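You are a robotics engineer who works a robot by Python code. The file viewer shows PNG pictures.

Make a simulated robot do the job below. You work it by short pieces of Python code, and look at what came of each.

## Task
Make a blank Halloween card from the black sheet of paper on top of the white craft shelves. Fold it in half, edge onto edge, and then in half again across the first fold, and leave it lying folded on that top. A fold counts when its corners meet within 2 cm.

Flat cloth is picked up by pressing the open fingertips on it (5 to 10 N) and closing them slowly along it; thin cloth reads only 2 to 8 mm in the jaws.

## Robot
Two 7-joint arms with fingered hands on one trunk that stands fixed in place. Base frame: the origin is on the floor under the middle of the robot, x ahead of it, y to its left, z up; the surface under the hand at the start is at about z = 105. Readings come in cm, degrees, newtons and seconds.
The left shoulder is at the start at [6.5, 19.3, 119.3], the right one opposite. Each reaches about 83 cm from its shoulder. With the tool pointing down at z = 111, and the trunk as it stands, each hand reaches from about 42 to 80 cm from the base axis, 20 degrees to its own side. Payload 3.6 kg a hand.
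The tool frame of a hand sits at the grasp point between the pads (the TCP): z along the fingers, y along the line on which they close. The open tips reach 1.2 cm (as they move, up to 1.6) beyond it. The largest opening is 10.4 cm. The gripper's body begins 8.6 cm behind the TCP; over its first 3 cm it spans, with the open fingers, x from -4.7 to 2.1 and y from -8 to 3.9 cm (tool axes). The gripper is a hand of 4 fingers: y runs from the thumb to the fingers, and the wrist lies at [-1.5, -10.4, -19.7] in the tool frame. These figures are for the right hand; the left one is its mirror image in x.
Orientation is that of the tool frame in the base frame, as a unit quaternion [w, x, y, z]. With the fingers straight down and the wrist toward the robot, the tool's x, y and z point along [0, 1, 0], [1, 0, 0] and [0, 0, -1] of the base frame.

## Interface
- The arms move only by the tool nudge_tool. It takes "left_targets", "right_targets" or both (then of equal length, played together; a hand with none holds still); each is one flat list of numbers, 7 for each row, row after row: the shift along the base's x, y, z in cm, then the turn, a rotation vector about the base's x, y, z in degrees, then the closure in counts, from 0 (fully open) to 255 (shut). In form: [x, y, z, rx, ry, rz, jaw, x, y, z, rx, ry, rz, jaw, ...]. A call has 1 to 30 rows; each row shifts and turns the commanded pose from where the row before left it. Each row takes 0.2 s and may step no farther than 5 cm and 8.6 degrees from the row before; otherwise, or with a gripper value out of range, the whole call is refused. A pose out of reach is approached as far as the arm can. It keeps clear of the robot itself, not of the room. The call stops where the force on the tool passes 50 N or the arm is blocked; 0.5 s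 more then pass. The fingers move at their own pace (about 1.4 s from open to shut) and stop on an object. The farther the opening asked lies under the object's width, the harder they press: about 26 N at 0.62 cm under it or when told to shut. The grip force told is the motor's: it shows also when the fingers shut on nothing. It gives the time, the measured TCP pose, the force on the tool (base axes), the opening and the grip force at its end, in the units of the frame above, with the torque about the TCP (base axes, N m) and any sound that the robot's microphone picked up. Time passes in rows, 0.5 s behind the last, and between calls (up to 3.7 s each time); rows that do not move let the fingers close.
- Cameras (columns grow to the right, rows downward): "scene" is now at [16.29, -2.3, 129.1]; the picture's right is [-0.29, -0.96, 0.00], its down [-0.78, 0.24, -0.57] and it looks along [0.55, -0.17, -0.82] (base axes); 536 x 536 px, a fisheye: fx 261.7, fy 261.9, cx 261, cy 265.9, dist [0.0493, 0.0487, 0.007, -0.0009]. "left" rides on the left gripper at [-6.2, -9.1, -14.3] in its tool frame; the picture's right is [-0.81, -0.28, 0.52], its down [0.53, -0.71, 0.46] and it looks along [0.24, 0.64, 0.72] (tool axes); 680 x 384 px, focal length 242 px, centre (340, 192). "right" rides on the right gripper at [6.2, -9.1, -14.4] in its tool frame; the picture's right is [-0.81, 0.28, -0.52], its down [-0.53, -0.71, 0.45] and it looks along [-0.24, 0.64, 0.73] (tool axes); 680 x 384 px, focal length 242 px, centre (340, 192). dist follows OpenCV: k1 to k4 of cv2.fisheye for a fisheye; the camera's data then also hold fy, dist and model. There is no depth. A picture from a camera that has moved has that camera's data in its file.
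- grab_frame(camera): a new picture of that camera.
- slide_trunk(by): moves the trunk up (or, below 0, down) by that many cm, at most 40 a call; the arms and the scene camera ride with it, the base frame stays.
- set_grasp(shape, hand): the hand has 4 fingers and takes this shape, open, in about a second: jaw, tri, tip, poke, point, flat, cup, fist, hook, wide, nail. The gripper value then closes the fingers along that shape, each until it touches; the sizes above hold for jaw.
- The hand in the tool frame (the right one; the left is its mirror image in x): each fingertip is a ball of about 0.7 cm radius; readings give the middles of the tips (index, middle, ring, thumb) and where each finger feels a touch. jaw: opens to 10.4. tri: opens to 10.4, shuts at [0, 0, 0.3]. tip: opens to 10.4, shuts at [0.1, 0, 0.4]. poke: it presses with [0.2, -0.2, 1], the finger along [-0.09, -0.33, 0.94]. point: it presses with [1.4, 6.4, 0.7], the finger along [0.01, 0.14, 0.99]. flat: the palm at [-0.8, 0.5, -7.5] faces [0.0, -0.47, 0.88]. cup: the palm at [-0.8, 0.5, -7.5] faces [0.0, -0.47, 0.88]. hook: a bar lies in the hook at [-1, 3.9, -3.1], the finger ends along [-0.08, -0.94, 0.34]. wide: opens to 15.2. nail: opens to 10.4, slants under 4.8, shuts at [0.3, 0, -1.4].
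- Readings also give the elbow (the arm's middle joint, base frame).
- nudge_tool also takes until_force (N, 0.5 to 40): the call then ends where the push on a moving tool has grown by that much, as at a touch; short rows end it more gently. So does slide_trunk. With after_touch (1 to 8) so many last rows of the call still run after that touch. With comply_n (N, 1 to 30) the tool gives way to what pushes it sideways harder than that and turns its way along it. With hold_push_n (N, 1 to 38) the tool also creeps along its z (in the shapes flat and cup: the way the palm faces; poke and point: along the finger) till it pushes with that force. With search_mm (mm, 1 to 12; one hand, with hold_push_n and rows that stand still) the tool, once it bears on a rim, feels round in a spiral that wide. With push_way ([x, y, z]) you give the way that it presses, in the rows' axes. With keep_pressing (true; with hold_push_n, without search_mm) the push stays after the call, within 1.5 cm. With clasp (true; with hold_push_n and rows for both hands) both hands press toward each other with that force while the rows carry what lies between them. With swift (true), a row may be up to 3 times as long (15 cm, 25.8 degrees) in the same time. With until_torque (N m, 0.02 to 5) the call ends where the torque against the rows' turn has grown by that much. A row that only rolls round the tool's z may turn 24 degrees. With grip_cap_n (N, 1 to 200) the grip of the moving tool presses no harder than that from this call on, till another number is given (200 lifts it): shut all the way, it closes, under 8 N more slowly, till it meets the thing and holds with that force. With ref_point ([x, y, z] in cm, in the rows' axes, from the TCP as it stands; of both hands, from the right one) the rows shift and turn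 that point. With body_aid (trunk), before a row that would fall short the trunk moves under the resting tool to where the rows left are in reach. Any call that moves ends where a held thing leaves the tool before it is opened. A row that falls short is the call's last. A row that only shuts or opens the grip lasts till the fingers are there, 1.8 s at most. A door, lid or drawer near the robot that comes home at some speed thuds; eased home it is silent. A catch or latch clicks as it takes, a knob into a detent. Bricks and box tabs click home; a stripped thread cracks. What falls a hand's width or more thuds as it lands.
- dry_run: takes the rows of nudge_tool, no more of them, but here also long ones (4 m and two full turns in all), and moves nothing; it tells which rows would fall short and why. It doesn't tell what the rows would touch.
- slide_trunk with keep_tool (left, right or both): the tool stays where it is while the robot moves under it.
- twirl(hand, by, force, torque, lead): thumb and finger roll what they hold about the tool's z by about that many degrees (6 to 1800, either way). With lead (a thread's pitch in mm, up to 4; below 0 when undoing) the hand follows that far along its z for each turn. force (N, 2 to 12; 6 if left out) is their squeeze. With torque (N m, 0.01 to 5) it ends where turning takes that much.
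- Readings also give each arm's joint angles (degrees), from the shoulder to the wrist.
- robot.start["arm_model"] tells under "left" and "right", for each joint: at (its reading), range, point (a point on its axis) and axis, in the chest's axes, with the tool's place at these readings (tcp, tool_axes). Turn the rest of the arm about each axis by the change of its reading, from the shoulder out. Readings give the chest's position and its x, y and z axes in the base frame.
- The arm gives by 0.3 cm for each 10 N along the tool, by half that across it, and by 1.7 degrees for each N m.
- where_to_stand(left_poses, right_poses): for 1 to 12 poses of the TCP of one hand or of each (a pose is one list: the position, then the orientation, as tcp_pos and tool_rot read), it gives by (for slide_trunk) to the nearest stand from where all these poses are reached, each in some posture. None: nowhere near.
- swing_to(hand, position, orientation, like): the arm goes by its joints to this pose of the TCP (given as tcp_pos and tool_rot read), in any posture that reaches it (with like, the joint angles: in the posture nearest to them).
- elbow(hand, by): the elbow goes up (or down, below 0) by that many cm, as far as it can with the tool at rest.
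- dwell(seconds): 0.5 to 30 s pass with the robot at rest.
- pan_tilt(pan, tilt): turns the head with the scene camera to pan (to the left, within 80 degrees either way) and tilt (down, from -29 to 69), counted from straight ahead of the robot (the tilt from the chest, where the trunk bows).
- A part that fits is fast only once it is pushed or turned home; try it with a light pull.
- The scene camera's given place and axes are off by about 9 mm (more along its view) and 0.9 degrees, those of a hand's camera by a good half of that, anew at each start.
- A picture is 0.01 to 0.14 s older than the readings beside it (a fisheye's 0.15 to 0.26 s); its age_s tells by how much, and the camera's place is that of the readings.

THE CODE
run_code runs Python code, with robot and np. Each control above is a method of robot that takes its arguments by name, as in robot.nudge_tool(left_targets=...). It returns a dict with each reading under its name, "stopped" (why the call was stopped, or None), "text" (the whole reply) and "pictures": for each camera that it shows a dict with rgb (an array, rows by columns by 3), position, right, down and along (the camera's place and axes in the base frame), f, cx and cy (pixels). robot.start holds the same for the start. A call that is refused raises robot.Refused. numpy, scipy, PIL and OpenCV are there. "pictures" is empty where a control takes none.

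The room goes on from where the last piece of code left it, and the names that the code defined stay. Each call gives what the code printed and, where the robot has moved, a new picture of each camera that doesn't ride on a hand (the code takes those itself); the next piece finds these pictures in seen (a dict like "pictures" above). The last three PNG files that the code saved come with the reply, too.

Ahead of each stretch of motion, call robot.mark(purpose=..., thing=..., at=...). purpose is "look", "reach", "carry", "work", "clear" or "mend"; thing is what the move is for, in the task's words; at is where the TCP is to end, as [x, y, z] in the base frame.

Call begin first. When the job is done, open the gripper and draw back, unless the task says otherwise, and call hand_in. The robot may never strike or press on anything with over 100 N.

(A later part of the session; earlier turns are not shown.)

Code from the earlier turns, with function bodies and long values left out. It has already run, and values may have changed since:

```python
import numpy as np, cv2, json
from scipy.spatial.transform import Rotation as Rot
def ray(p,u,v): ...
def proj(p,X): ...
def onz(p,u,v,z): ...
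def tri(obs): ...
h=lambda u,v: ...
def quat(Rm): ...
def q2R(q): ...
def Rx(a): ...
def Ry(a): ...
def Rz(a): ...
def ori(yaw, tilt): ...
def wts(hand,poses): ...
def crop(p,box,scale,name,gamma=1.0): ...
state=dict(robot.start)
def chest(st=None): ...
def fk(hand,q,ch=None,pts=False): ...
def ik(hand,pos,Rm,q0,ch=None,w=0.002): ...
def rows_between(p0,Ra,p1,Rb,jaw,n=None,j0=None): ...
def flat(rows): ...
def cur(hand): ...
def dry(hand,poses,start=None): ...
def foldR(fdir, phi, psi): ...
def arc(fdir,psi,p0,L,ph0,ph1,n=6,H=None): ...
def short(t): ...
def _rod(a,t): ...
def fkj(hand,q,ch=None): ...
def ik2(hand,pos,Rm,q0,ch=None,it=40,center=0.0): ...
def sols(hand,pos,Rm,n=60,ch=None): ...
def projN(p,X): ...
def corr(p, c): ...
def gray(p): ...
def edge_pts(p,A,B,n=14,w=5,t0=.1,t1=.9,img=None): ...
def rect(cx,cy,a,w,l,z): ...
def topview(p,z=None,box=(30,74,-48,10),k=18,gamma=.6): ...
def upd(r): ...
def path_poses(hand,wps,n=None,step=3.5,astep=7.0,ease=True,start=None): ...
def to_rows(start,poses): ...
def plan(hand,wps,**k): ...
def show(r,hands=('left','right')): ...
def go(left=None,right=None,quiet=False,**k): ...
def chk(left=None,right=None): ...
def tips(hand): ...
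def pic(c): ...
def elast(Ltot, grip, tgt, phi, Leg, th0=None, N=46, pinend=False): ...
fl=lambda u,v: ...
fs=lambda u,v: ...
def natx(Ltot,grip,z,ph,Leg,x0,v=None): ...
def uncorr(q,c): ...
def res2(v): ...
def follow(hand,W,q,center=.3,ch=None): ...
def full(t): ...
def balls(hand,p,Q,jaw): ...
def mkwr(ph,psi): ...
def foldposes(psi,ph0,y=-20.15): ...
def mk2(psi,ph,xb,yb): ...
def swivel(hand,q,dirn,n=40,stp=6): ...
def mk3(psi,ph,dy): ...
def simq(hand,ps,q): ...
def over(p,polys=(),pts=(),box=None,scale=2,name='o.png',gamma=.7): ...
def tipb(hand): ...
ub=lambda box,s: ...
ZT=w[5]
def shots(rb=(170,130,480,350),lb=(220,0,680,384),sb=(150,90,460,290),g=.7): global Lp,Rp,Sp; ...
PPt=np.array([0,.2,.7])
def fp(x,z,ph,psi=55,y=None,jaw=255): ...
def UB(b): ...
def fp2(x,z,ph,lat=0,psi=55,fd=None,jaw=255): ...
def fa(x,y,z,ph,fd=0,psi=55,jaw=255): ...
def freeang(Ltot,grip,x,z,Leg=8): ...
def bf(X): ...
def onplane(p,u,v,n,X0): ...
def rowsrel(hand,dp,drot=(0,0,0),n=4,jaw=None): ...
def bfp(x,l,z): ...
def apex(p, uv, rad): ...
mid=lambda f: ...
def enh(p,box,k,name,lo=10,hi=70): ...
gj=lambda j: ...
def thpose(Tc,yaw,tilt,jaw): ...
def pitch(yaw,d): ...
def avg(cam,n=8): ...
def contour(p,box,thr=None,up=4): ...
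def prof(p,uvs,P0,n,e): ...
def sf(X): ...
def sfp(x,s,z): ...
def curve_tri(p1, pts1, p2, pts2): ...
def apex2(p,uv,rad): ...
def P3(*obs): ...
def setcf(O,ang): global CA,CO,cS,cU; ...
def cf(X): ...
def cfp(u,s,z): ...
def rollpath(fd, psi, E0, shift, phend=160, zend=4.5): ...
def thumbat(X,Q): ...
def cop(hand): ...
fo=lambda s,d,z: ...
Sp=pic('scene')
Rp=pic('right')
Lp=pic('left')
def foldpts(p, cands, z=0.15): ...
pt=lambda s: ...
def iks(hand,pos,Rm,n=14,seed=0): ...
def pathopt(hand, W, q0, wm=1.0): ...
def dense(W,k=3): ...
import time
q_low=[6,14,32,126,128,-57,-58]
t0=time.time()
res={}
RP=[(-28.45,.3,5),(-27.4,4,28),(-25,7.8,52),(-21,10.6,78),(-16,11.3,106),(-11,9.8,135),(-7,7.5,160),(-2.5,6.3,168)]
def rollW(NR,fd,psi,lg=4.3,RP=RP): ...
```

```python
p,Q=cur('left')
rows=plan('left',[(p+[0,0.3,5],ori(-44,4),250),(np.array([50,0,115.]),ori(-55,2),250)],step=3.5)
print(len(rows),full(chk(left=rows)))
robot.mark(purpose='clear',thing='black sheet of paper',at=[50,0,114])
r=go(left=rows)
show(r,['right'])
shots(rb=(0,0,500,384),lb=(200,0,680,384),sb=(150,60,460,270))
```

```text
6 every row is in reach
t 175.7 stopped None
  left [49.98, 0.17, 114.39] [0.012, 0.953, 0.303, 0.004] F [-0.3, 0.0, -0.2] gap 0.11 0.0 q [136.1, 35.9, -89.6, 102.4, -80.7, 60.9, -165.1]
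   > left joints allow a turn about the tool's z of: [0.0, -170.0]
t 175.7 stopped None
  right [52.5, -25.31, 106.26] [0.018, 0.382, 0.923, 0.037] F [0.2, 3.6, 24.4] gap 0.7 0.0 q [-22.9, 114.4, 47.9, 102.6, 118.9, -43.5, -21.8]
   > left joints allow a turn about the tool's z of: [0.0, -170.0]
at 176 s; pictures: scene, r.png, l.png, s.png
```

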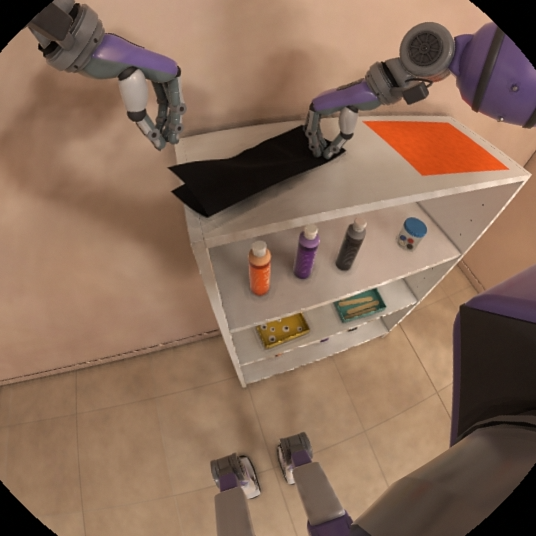

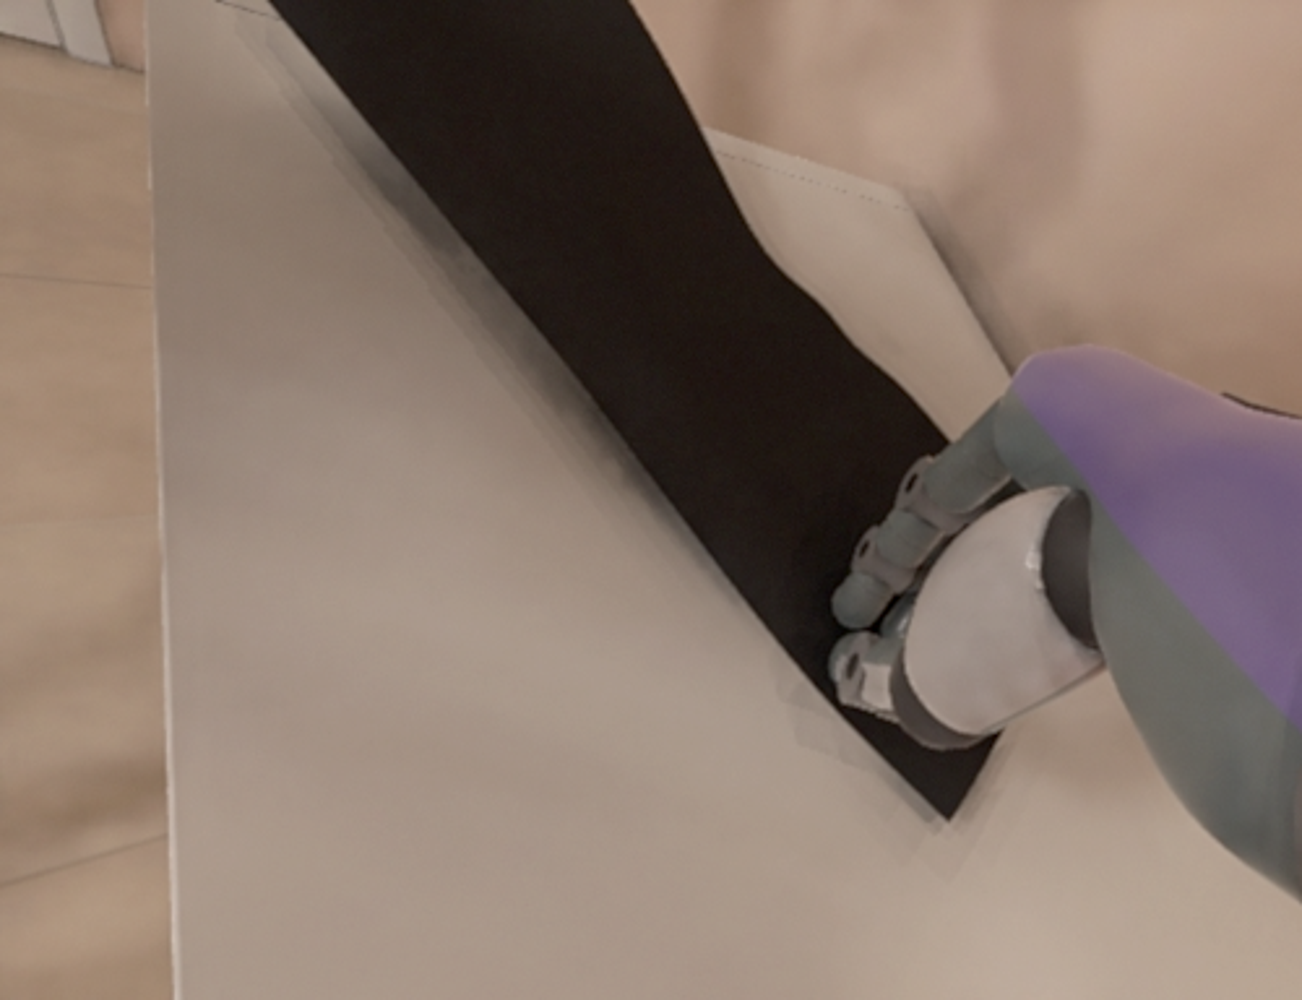

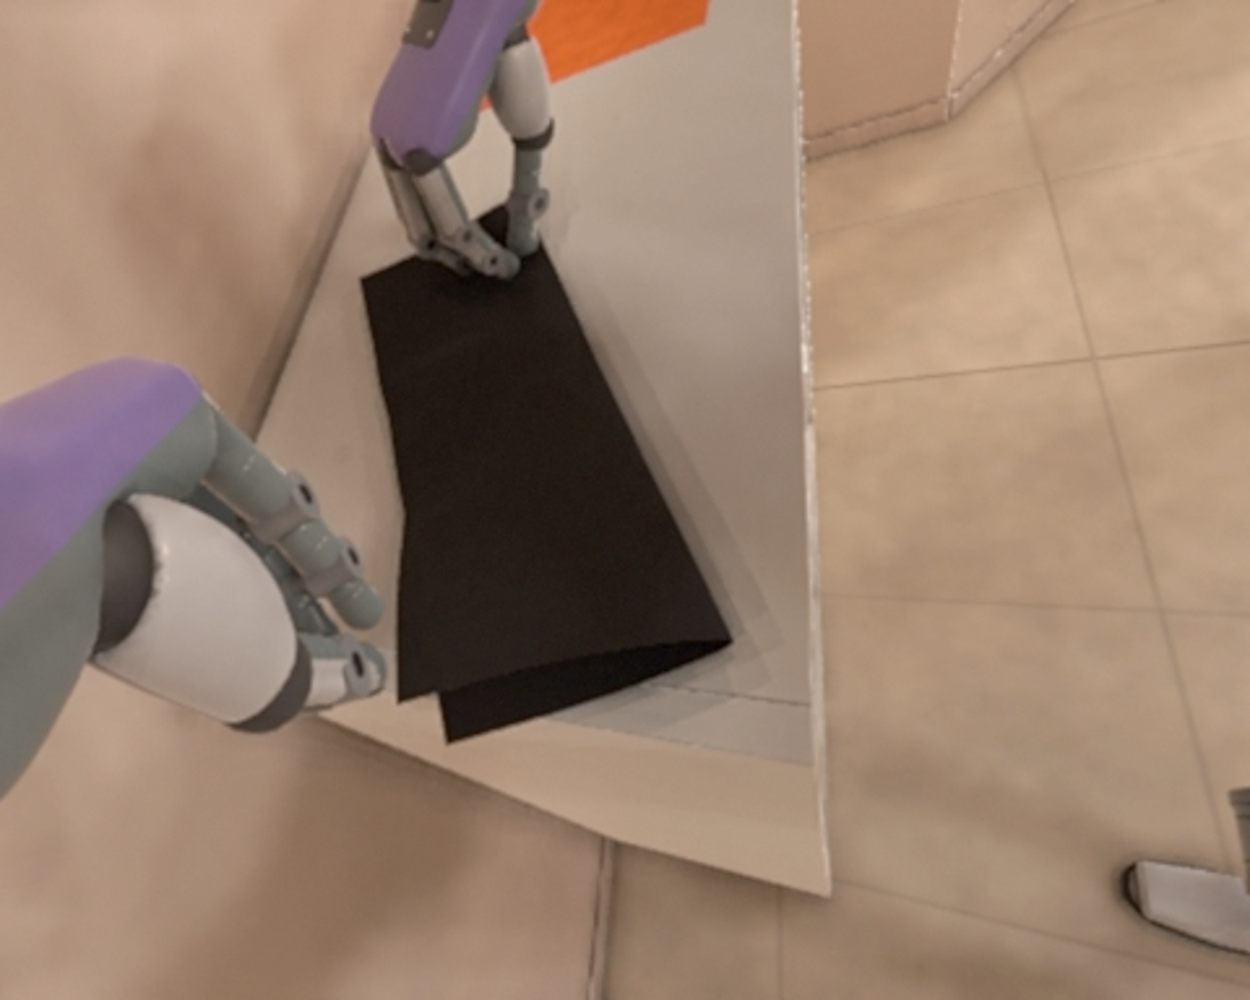

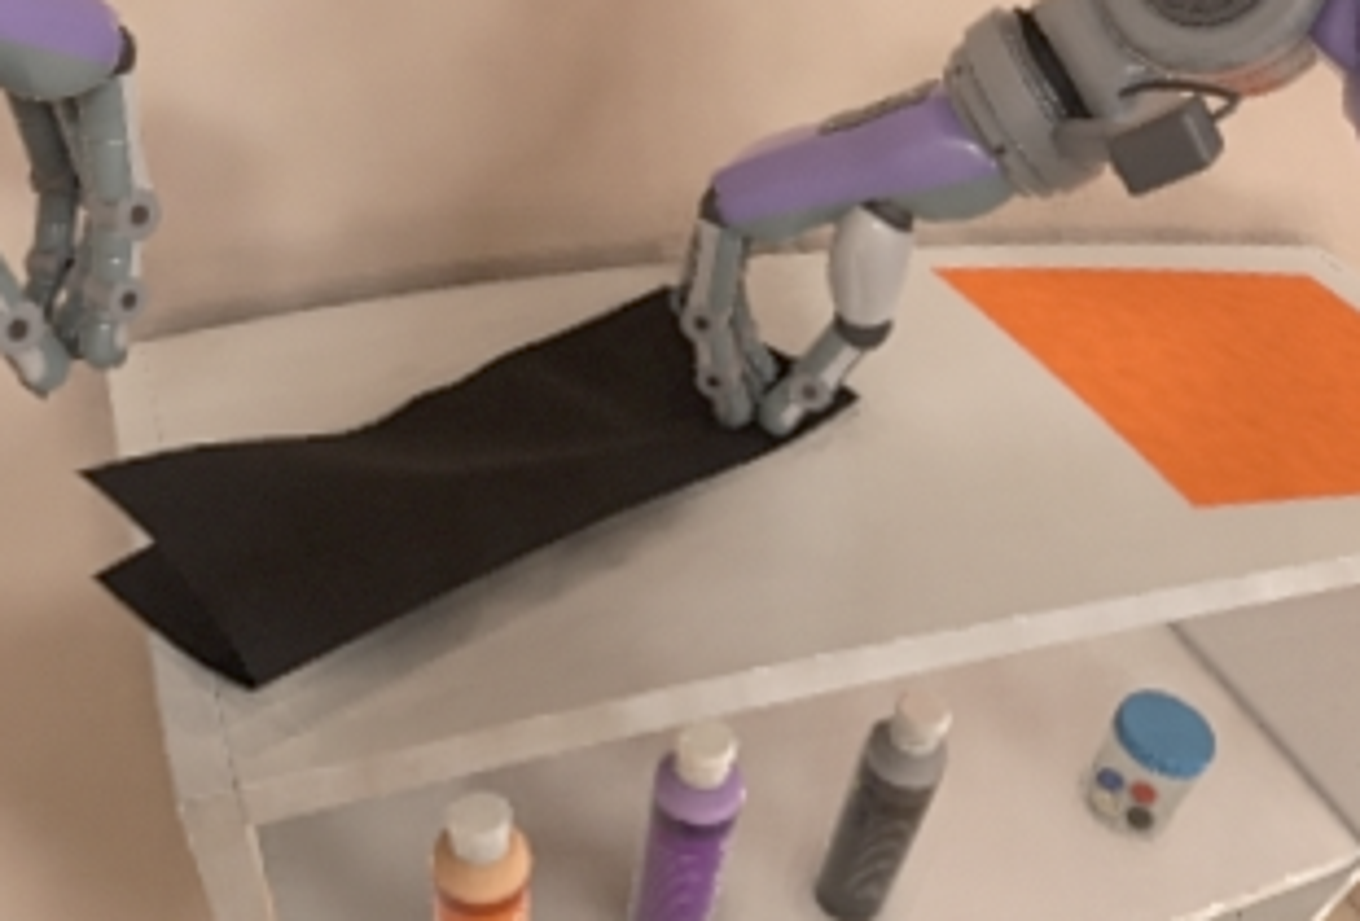

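```python
kl=min(1360/480,1000/384); ks=1360/310; kr=min(1360/500,1000/384)
Lx=lambda u,v:(Lp,200+(u+.5)/kl-.5,(v+.5)/kl-.5)
Sx=lambda u,v:(Sp,150+(u+.5)/ks-.5,60+(v+.5)/ks-.5)
Rx_=lambda u,v:(Rp,(u+.5)/kr-.5,(v+.5)/kr-.5)
for nm,o in dict(FLtop=(Lx(398,703),Sx(78,471)),FLbot=(Lx(447,743),Sx(94,577)),NL=(Lx(733,642),Sx(253,689)),NR=(Rx_(949,821),Sx(859,397)),FR=(Lx(361,280),Sx(668,286))).items():
    print(nm,P3(*o))
```

```text
FLtop (array([ 51.19,   1.08, 109.01]), [0.02, 0.02])
FLbot (array([ 51.29,   1.6 , 104.52]), [0.0, 0.0])
NL (array([ 41.12,  -2.96, 106.53]), [0.03, 0.03])
NR (array([ 53.22, -30.85, 105.16]), [0.04, 0.04])
FR (array([ 63.48, -26.22, 106.09]), [0.04, 0.04])
at 176 s; pictures: none, as the robot has not moved
```

```python
p,Q=cur('right'); th=p+Q@np.array([0,-.85,.3]); print(th)
NR0=np.array([53.1,-30.85,0]); fd0=np.degrees(np.arctan2(-30.85+2.96,53.2-41.1)); print(fd0)
rel=Rz(-fd0)@(np.r_[th[:2],0]-NR0); print(rel)
fd2=-10; NR2=np.array([62.0,-25,0]); th2=NR2+Rz(fd2)@rel; th2[2]=th[2]; print(th2)
Qa=ori(45,4); Qb=ori(45,-2)
rows=[]
st=(thumbat(th,Qa),Qa); poses=[(thumbat(th,ori(45,t)),ori(45,t),250) for t in (2,0,-2)]
n=13
for i in range(1,n+1):
    u=i/n; u=0.5*u+0.5*(3*u*u-2*u**3); Qi=ori(45+(fd2-fd0)*u,-2)
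    poses.append((thumbat(th+(th2-th)*u,Qi),Qi,250))
rows=to_rows(st,poses); print(np.array(rows).round(2)[[0,3,9,15]]); print(full(chk(right=rows)))
robot.mark(purpose='carry',thing='black sheet of paper',at=list(poses[-1][0].round(1)))
r=go(right=rows,hold_push_n=9)
print(tips('right'),cop('right'))
shots(rb=(0,0,680,384),lb=(200,0,680,384),sb=(150,60,460,270))
```

```text
[ 51.92 -25.89 105.89]
-66.54652129220655
[-5.02  0.89  0.  ]
[ 57.21 -23.25 105.89]
[[  0.01   0.01  -0.03  -1.41   1.41   0.   250.  ]
 [  0.22   0.15   0.    -0.    -0.     2.65 250.  ]
 [  0.43   0.28   0.    -0.     0.     5.43 250.  ]
 [  0.21   0.12   0.     0.     0.     2.65 250.  ]]
every row is in reach
t 179.4 stopped None
  right [56.83, -22.67, 106.3] [0.002, -0.098, 0.995, -0.017] F [-1.9, -1.4, 11.0] gap 0.13 0.0 q [-45.7, 141.6, 66.0, 56.4, 143.7, -86.3, -88.6]
   > right joints allow a turn about the tool's z of: [170.0, -10.0]
[[ 56.18 -22.09 105.95]
 [ 57.7  -21.57 105.84]
 [ 59.48 -21.4  106.12]
 [ 56.99 -23.61 106.  ]] [ 56.88 -22.23 104.97]
at 180 s; pictures: scene, r.png, l.png, s.png
```

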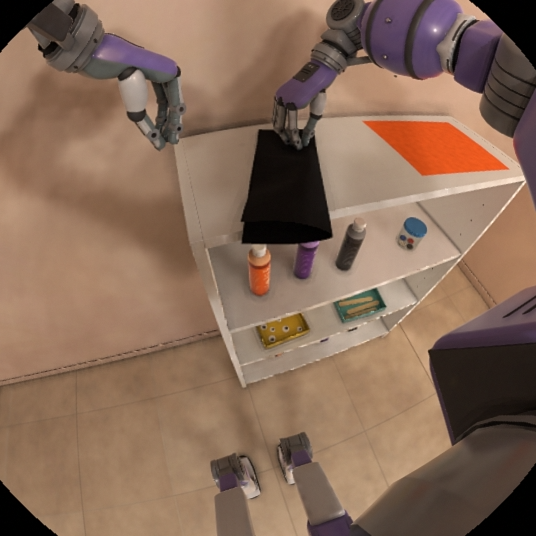

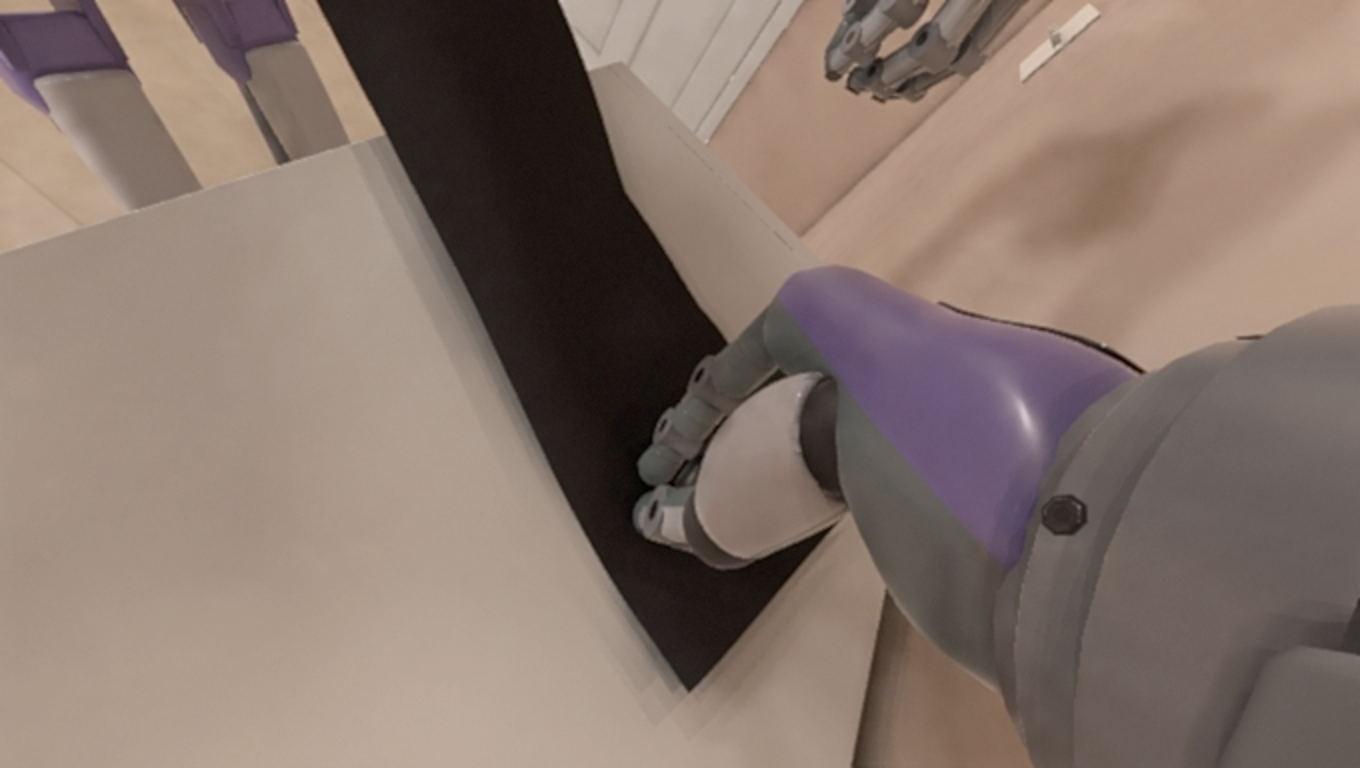

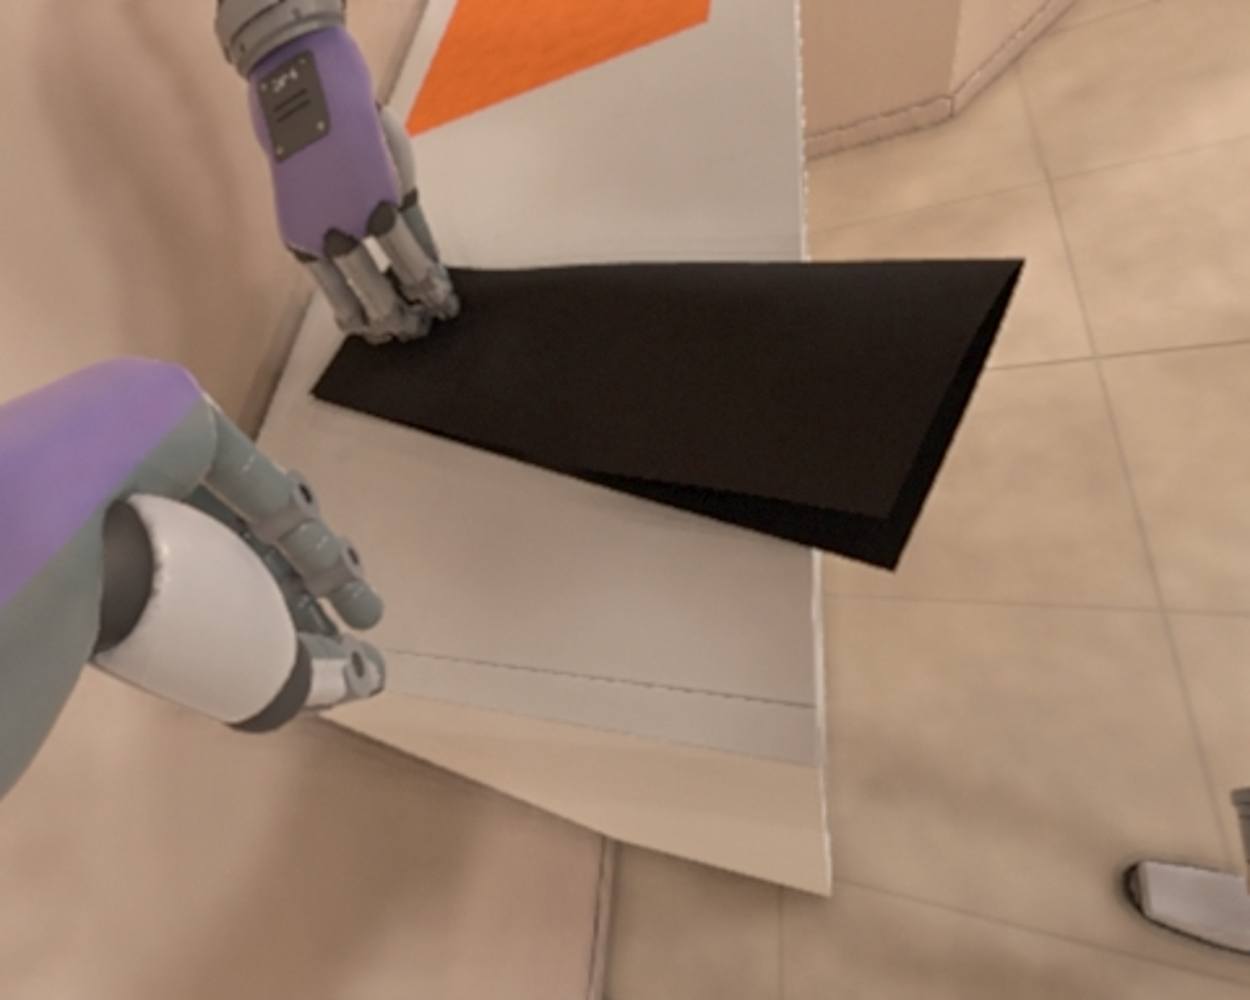

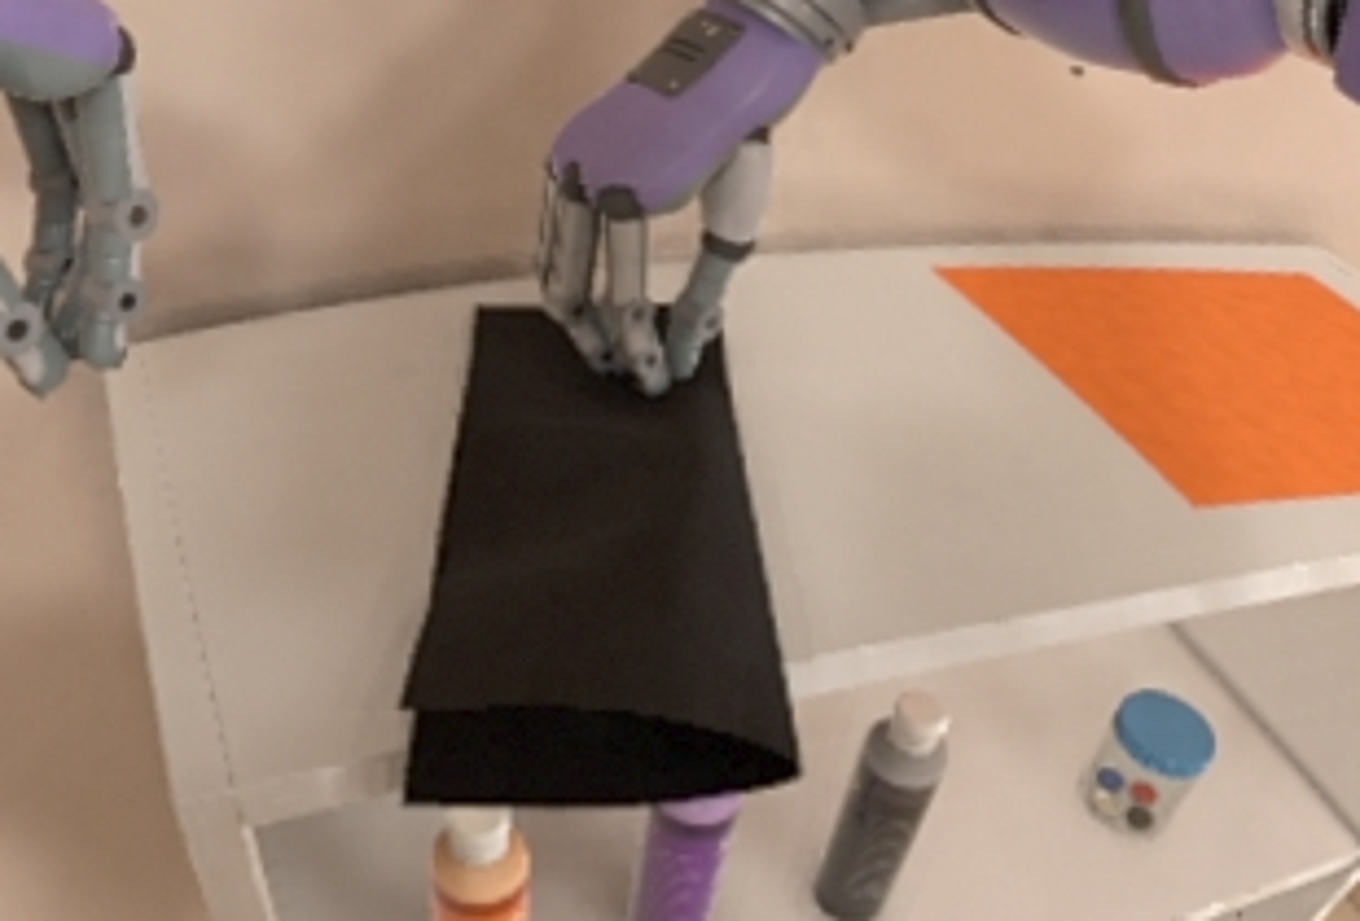

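```python
kr=2.0
for nm,o in dict(FLtop=(Lx(891,518),Sx(401,709)),FLbot=(Lx(896,571),Sx(405,803)),NL=(Lx(1025,259),Sx(802,776)),FR=(Lx(311,394),Sx(477,307))).items():
    print(nm,P3(*o))
print(onz(*Rx_(690,692),ZT+.4))
print(state['left_joint angles'],state['right_joint angles'],state['chest position'])
```

```text
FLtop (array([ 37.23,  -6.53, 108.17]), [0.05, 0.05])
FLbot (array([ 36.94,  -6.36, 104.78]), [0.03, 0.03])
NL (array([ 33.13, -16.73, 106.6 ]), [0.07, 0.07])
FR (array([ 65.2 , -17.34, 105.31]), [0.07, 0.07])
[ 61.51 -27.57 105.17]
[136.1, 35.9, -89.6, 102.4, -80.8, 60.9, -165.1] [-45.7, 141.6, 66.0, 56.4, 143.7, -86.3, -88.6] [4.58, 0.05, 120.13]
at 180 s; pictures: none, as the robot has not moved
```

```python
ql=state['left_joint angles']
for X,yaw,t in [((64,-18.2),-60,0),((62,-17),-60,0),((62,-17),-45,0),((62,-17),-60,12),((62,-17),-75,15),((61,-15),-65,0),((55,-19),-65,5),((48,-14),-90,28),((48,-14),-65,28)]:
    Q=ori(yaw,t); P=np.array([X[0],X[1],106.3])
    o=pathopt('left',dense([cur('left'),(P,Q)],6),ql)[-1]
    print(X,yaw,t,o[0].round(0),'e %.1f m %.0f'%(o[1],o[2]),'elb',o[3][3].round(0),'|',full(dry('left',[(P,Q)])))
for NRx,NRy,fd,psi in [(61.5,-27.6,-21,90),(61.5,-27.6,-21,100),(61,-27,-11,85),(61,-27,-11,95),(60,-27,-11,90),(61,-25,-11,90),(60,-29,-11,90)]:
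    o=pathopt('right',dense(rollW([NRx,NRy],fd,psi,RP=[(-28.6,1.2,12)]+RP[1:]),2),q_low)
    print(NRx,NRy,fd,psi,'start',o[0][0].round(0),'end',o[-1][0].round(0),'maxerr %.1f'%max(x[1] for x in o),'margin %.0f'%min(x[2] for x in o),'elb0',o[0][3][3].round(0),'wr0',o[0][3][5].round(0),'wrE',o[-1][3][5].round(0))
```

```text
(64, -18.2) -60 0 [ 124.   -3.  -93.   55.  -90.   50. -172.] e 4.1 m 0 elb [ 37.  15. 124.] | left hand would fall short: row 1 (row 1: joint 7 at its end (1 is at the shoulder); short by 13.3 cm and 3.0 degrees; no clear posture reaches the last pose from here; it does with the tool turned by [-4.0, -14.0, 0.0] degrees about the base axes; with body_a
(62, -17) -60 0 [ 124.   -0.  -92.   60.  -90.   53. -172.] e 3.1 m 0 elb [ 37.  16. 124.] | left hand would fall short: row 1 (row 1: joint 7 at its end (1 is at the shoulder); short by 10.6 cm and 3.0 degrees; another posture of the arm reaches the last pose; with body_aid the robot looks for a place from which the rows are in reach)
(62, -17) -45 0 [ 124.   -6.  -90.   49.  -91.   58. -168.] e 0.0 m 4 elb [ 37.  13. 123.] | every row is in reach
(62, -17) -60 12 [ 123.    6.  -94.   67.  -90.   40. -172.] e 1.7 m 0 elb [ 38.  20. 123.] | left hand would fall short: row 1 (row 1: joint 7 at its end (1 is at the shoulder); short by 7.7 cm and 4.0 degrees; another posture of the arm reaches the last pose; with body_aid the robot looks for a place from which the rows are in reach)
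(62, -17) -75 15 [ 127.   10. -102.   76.  -90.   27. -172.] e 5.6 m 0 elb [ 37.  22. 124.] | left hand would fall short: row 1 (row 1: joint 7 at its end (1 is at the shoulder); short by 15.7 cm and 18.0 degrees; another posture of the arm reaches the last pose; with body_aid the robot looks for a place from which the rows are in reach)
(61, -15) -65 0 [ 125.    5.  -93.   68.  -90.   51. -172.] e 3.9 m 0 elb [ 37.  19. 124.] | left hand would fall short: row 1 (row 1: joint 7 at its end (1 is at the shoulder); short by 12.0 cm and 6.0 degrees; another posture of the arm reaches the last pose; with body_aid the robot looks for a place from which the rows are in reach)
(55, -19) -65 5 [ 123.    4.  -89.   73.  -90.   51. -172.] e 0.8 m 0 elb [ 37.  18. 123.] | left hand would fall short: row 1 (row 1: joint 7 at its end (1 is at the shoulder); short by 3.3 cm and 2.0 degrees; another posture of the arm reaches the last pose; with body_aid the robot looks for a place from which the rows are in reach)
(48, -14) -90 28 [ 147.   13. -135.   93. -138.  -30. -114.] e 0.0 m 12 elb [ 34.  24. 133.] | left hand would fall short: row 1 (row 1: joint 7 at its end (1 is at the shoulder); short by 11.6 cm and 31.0 degrees; another posture of the arm reaches the last pose; with body_aid the robot looks for a place from which the rows are in reach)
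(48, -14) -65 28 [ 122.   28.  -98.  112. -128.   25. -134.] e 0.0 m 32 elb [ 35.  31. 122.] | every row is in reach
61.5 -27.6 -21 90 start [ 13.   3.  24. 120. 131. -71. -65.] end [ 75.  46. -15.  84.  92. -85. 123.] maxerr 0.0 margin 2 elb0 [  2. -22.  88.] wr0 [ 28. -32.  95.] wrE [ 50. -40. 121.]
61.5 -27.6 -21 100 start [ 19.   5.  23. 113. 134. -78. -61.] end [ 66.  41.  -4.  95.  81. -85. 135.] maxerr 0.0 margin 5 elb0 [  5. -23.  88.] wr0 [ 32. -33.  95.] wrE [ 47. -39. 120.]
61 -27 -11 85 start [ 14.   7.  31. 117. 136. -80. -58.] end [ 88.  50. -34.  70. 108. -89. 106.] maxerr 0.0 margin 8 elb0 [  2. -24.  89.] wr0 [ 27. -37.  96.] wrE [ 54. -42. 122.]
61 -27 -11 95 start [ 19.   8.  29. 111. 139. -86. -55.] end [ 76.  50. -20.  82. 100. -84. 118.] maxerr 0.0 margin 11 elb0 [  5. -25.  89.] wr0 [ 31. -37.  95.] wrE [ 50. -41. 121.]
60 -27 -11 90 start [ 15.   7.  31. 115. 138. -83. -56.] end [ 80.  51. -25.  80. 105. -86. 113.] maxerr 0.0 margin 8 elb0 [  3. -25.  89.] wr0 [ 28. -37.  95.] wrE [ 51. -42. 121.]
61 -25 -11 90 start [ 15.   6.  27. 116. 136. -81. -58.] end [ 81.  48. -25.  79. 102. -86. 115.] maxerr 0.0 margin 7 elb0 [  3. -24.  88.] wr0 [ 29. -35.  95.] wrE [ 52. -40. 121.]
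60 -29 -11 90 start [ 16.   8.  34. 113. 140. -85. -55.] end [ 81.  53. -26.  76. 106. -87. 110.] maxerr 0.0 margin 10 elb0 [  4. -25.  89.] wr0 [ 28. -39.  95.] wrE [ 51. -44. 121.]
at 180 s; pictures: scene
```

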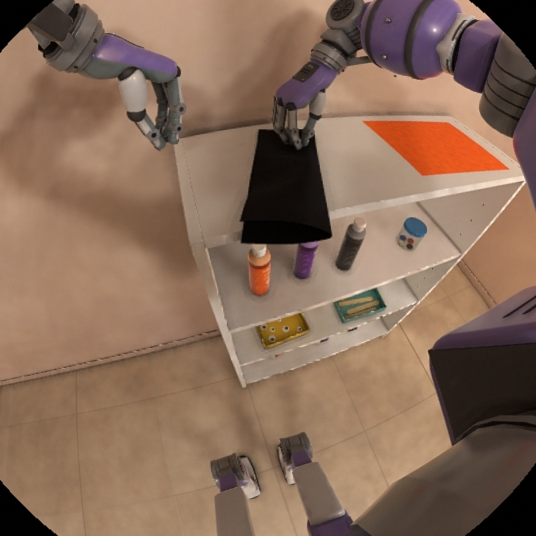

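```python
for NRx,NRy,fd,psi in [(61,-26.5,-11,88),(62,-25,-5,85)]:
    W=rollW([NRx,NRy],fd,psi,RP=[(-28.6,1.6,12)]+RP[1:])
    o=pathopt('right',dense(W,2),q_low)
    print(NRx,NRy,fd,psi)
    for w,x in zip(dense(W,2),o): print('  ',w[0].round(1),x[0].round(0),'m %.0f'%x[2],'elb',x[3][3].round(0),'wr',x[3][5].round(0))
    print(robot.where_to_stand(right_poses=[list(w[0])+list(Rot.from_matrix(w[1]).as_quat()[[3,0,1,2]]) for w in W])['text'])
```

```text
61 -26.5 -11 88
   [ 33.5 -17.5 106.2] [ 15.   7.  30. 116. 137. -81. -57.] m 27 elb [  3. -24.  89.] wr [ 28. -37.  96.]
   [ 34.1 -17.6 107.4] [ 16.   5.  32. 120. 132. -77. -46.] m 24 elb [  3. -24.  88.] wr [ 28. -36.  97.]
   [ 34.7 -17.7 108.6] [ 15.   5.  33. 124. 128. -72. -35.] m 20 elb [  3. -24.  88.] wr [ 27. -36.  99.]
   [ 35.8 -17.9 110.5] [ 15.   8.  33. 129. 122. -64. -19.] m 15 elb [  3. -25.  89.] wr [ 26. -36. 102.]
   [ 37.  -18.2 112.5] [ 14.  14.  33. 134. 114. -57.   1.] m 10 elb [  3. -28.  90.] wr [ 26. -36. 105.]
   [ 38.9 -18.5 113.9] [ 15.  23.  31. 136. 105. -51.  23.] m 8 elb [  4. -33.  91.] wr [ 26. -36. 109.]
   [ 40.9 -18.9 115.4] [ 18.  32.  30. 136.  96. -50.  47.] m 8 elb [  5. -37.  93.] wr [ 27. -36. 112.]
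   [ 43.3 -19.4 115.8] [ 23.  40.  27. 133.  91. -53.  67.] m 11 elb [  8. -40.  96.] wr [ 29. -37. 115.]
   [ 45.8 -19.9 116.1] [ 30.  48.  21. 129.  90. -57.  83.] m 15 elb [ 11. -43. 100.] wr [ 32. -37. 118.]
   [ 48.3 -20.4 115.4] [ 39.  54.  13. 122.  93. -63.  95.] m 22 elb [ 13. -45. 103.] wr [ 35. -38. 120.]
   [ 50.8 -20.8 114.7] [ 51.  56.   2. 112.  96. -70. 103.] m 32 elb [ 17. -45. 105.] wr [ 39. -39. 122.]
   [ 52.8 -21.2 113.6] [ 61.  55.  -6. 104.  99. -77. 109.] m 38 elb [ 19. -44. 106.] wr [ 43. -39. 122.]
   [ 54.8 -21.6 112.5] [ 70.  53. -15.  93. 102. -84. 113.] m 31 elb [ 22. -44. 107.] wr [ 47. -40. 122.]
   [ 57.  -22.1 111.9] [ 77.  51. -22.  84. 103. -86. 112.] m 29 elb [ 24. -43. 109.] wr [ 50. -41. 122.]
   [ 59.2 -22.5 111.3] [ 84.  49. -29.  75. 105. -88. 110.] m 27 elb [ 26. -42. 110.] wr [ 53. -41. 121.]
by: 0.0
62 -25 -5 85
   [ 33.7 -18.9 106.2] [ 18.   9.  31. 113. 138. -84. -55.] m 26 elb [  5. -26.  89.] wr [ 30. -38.  96.]
   [ 34.3 -19.  107.4] [ 19.   7.  34. 117. 133. -81. -43.] m 27 elb [  5. -25.  88.] wr [ 29. -38.  98.]
   [ 34.9 -19.  108.6] [ 19.   7.  35. 120. 129. -77. -32.] m 24 elb [  5. -25.  88.] wr [ 28. -38. 100.]
   [ 36.  -19.1 110.6] [ 18.  11.  35. 125. 123. -69. -16.] m 19 elb [  5. -27.  89.] wr [ 27. -38. 103.]
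   [ 37.2 -19.2 112.5] [ 18.  17.  34. 129. 116. -63.   2.] m 15 elb [  5. -30.  90.] wr [ 27. -38. 106.]
   [ 39.2 -19.4 113.9] [ 20.  25.  32. 131. 108. -58.  22.] m 13 elb [  6. -34.  92.] wr [ 28. -38. 110.]
   [ 41.2 -19.6 115.4] [ 23.  34.  30. 131. 102. -57.  43.] m 13 elb [  8. -38.  94.] wr [ 29. -38. 113.]
   [ 43.7 -19.8 115.8] [ 28.  43.  25. 127.  99. -58.  60.] m 17 elb [ 10. -41.  97.] wr [ 32. -39. 116.]
   [ 46.2 -20.  116.2] [ 36.  51.  17. 122.  99. -61.  75.] m 22 elb [ 13. -44. 101.] wr [ 35. -39. 119.]
   [ 48.7 -20.2 115.5] [ 47.  55.   6. 114. 100. -67.  85.] m 30 elb [ 15. -45. 104.] wr [ 38. -39. 121.]
   [ 51.3 -20.4 114.8] [ 60.  55.  -5. 104. 102. -76.  94.] m 39 elb [ 19. -45. 106.] wr [ 42. -40. 122.]
   [ 53.3 -20.6 113.6] [ 70.  53. -14.  95. 104. -83. 100.] m 32 elb [ 22. -44. 107.] wr [ 46. -40. 123.]
   [ 55.3 -20.8 112.5] [ 80.  51. -25.  83. 107. -89. 104.] m 26 elb [ 25. -43. 109.] wr [ 50. -40. 122.]
   [ 57.6 -21.  111.9] [ 87.  49. -33.  74. 109. -90. 102.] m 25 elb [ 26. -42. 111.] wr [ 53. -40. 122.]
   [ 59.8 -21.2 111.3] [ 94.  46. -42.  63. 111. -92.  99.] m 23 elb [ 29. -40. 113.] wr [ 56. -41. 122.]
by: 0.0
at 180 s; pictures: scene
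```

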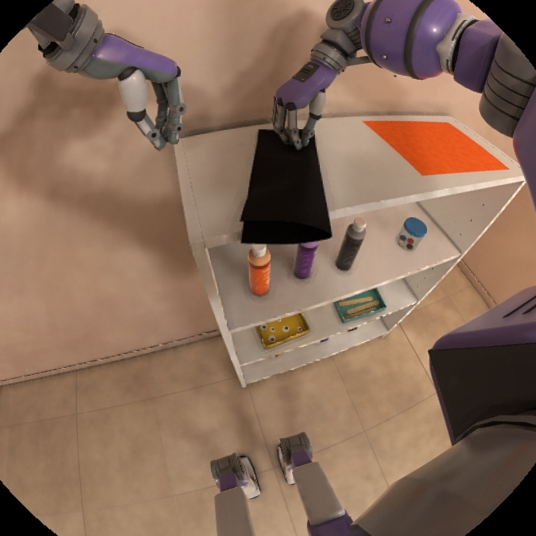

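```python
p,Q=cur('right'); C0=np.array([56.9,-22.2,p[2]]); C1=np.array([55.6,-22.0,p[2]])
n=4; poses=[]
for i in range(1,n+1):
    u=i/n; u=0.5*u+0.5*(3*u*u-2*u**3); R_=Rz(10*u)
    poses.append((C0+(C1-C0)*u+R_@(p-C0),R_@Q,250))
rows=to_rows((p,Q),poses); t=full(chk(right=rows)); print(t)
if t.startswith('every'):
    robot.mark(purpose='carry',thing='black sheet of paper',at=list(poses[-1][0].round(1)))
    r=go(right=rows,hold_push_n=9)
    print(tips('right'),cop('right'))
    shots(rb=(0,0,680,384),lb=(200,0,680,384),sb=(150,60,460,270))
```

```text
every row is in reach
t 180.9 stopped None
  right [55.65, -22.35, 106.31] [0.006, -0.185, 0.983, -0.017] F [1.4, 1.0, 9.7] gap 0.03 0.2 q [-46.3, 142.9, 66.9, 55.6, 143.3, -91.6, -96.2]
   > right joints allow a turn about the tool's z of: [190.0, -10.0]
[[ 54.83 -21.71 105.81]
 [ 56.36 -21.18 105.81]
 [ 58.04 -20.64 106.14]
 [ 56.02 -23.26 105.87]] [ 55.46 -21.56 104.97]
at 181 s; pictures: scene, r.png, l.png, s.png
```

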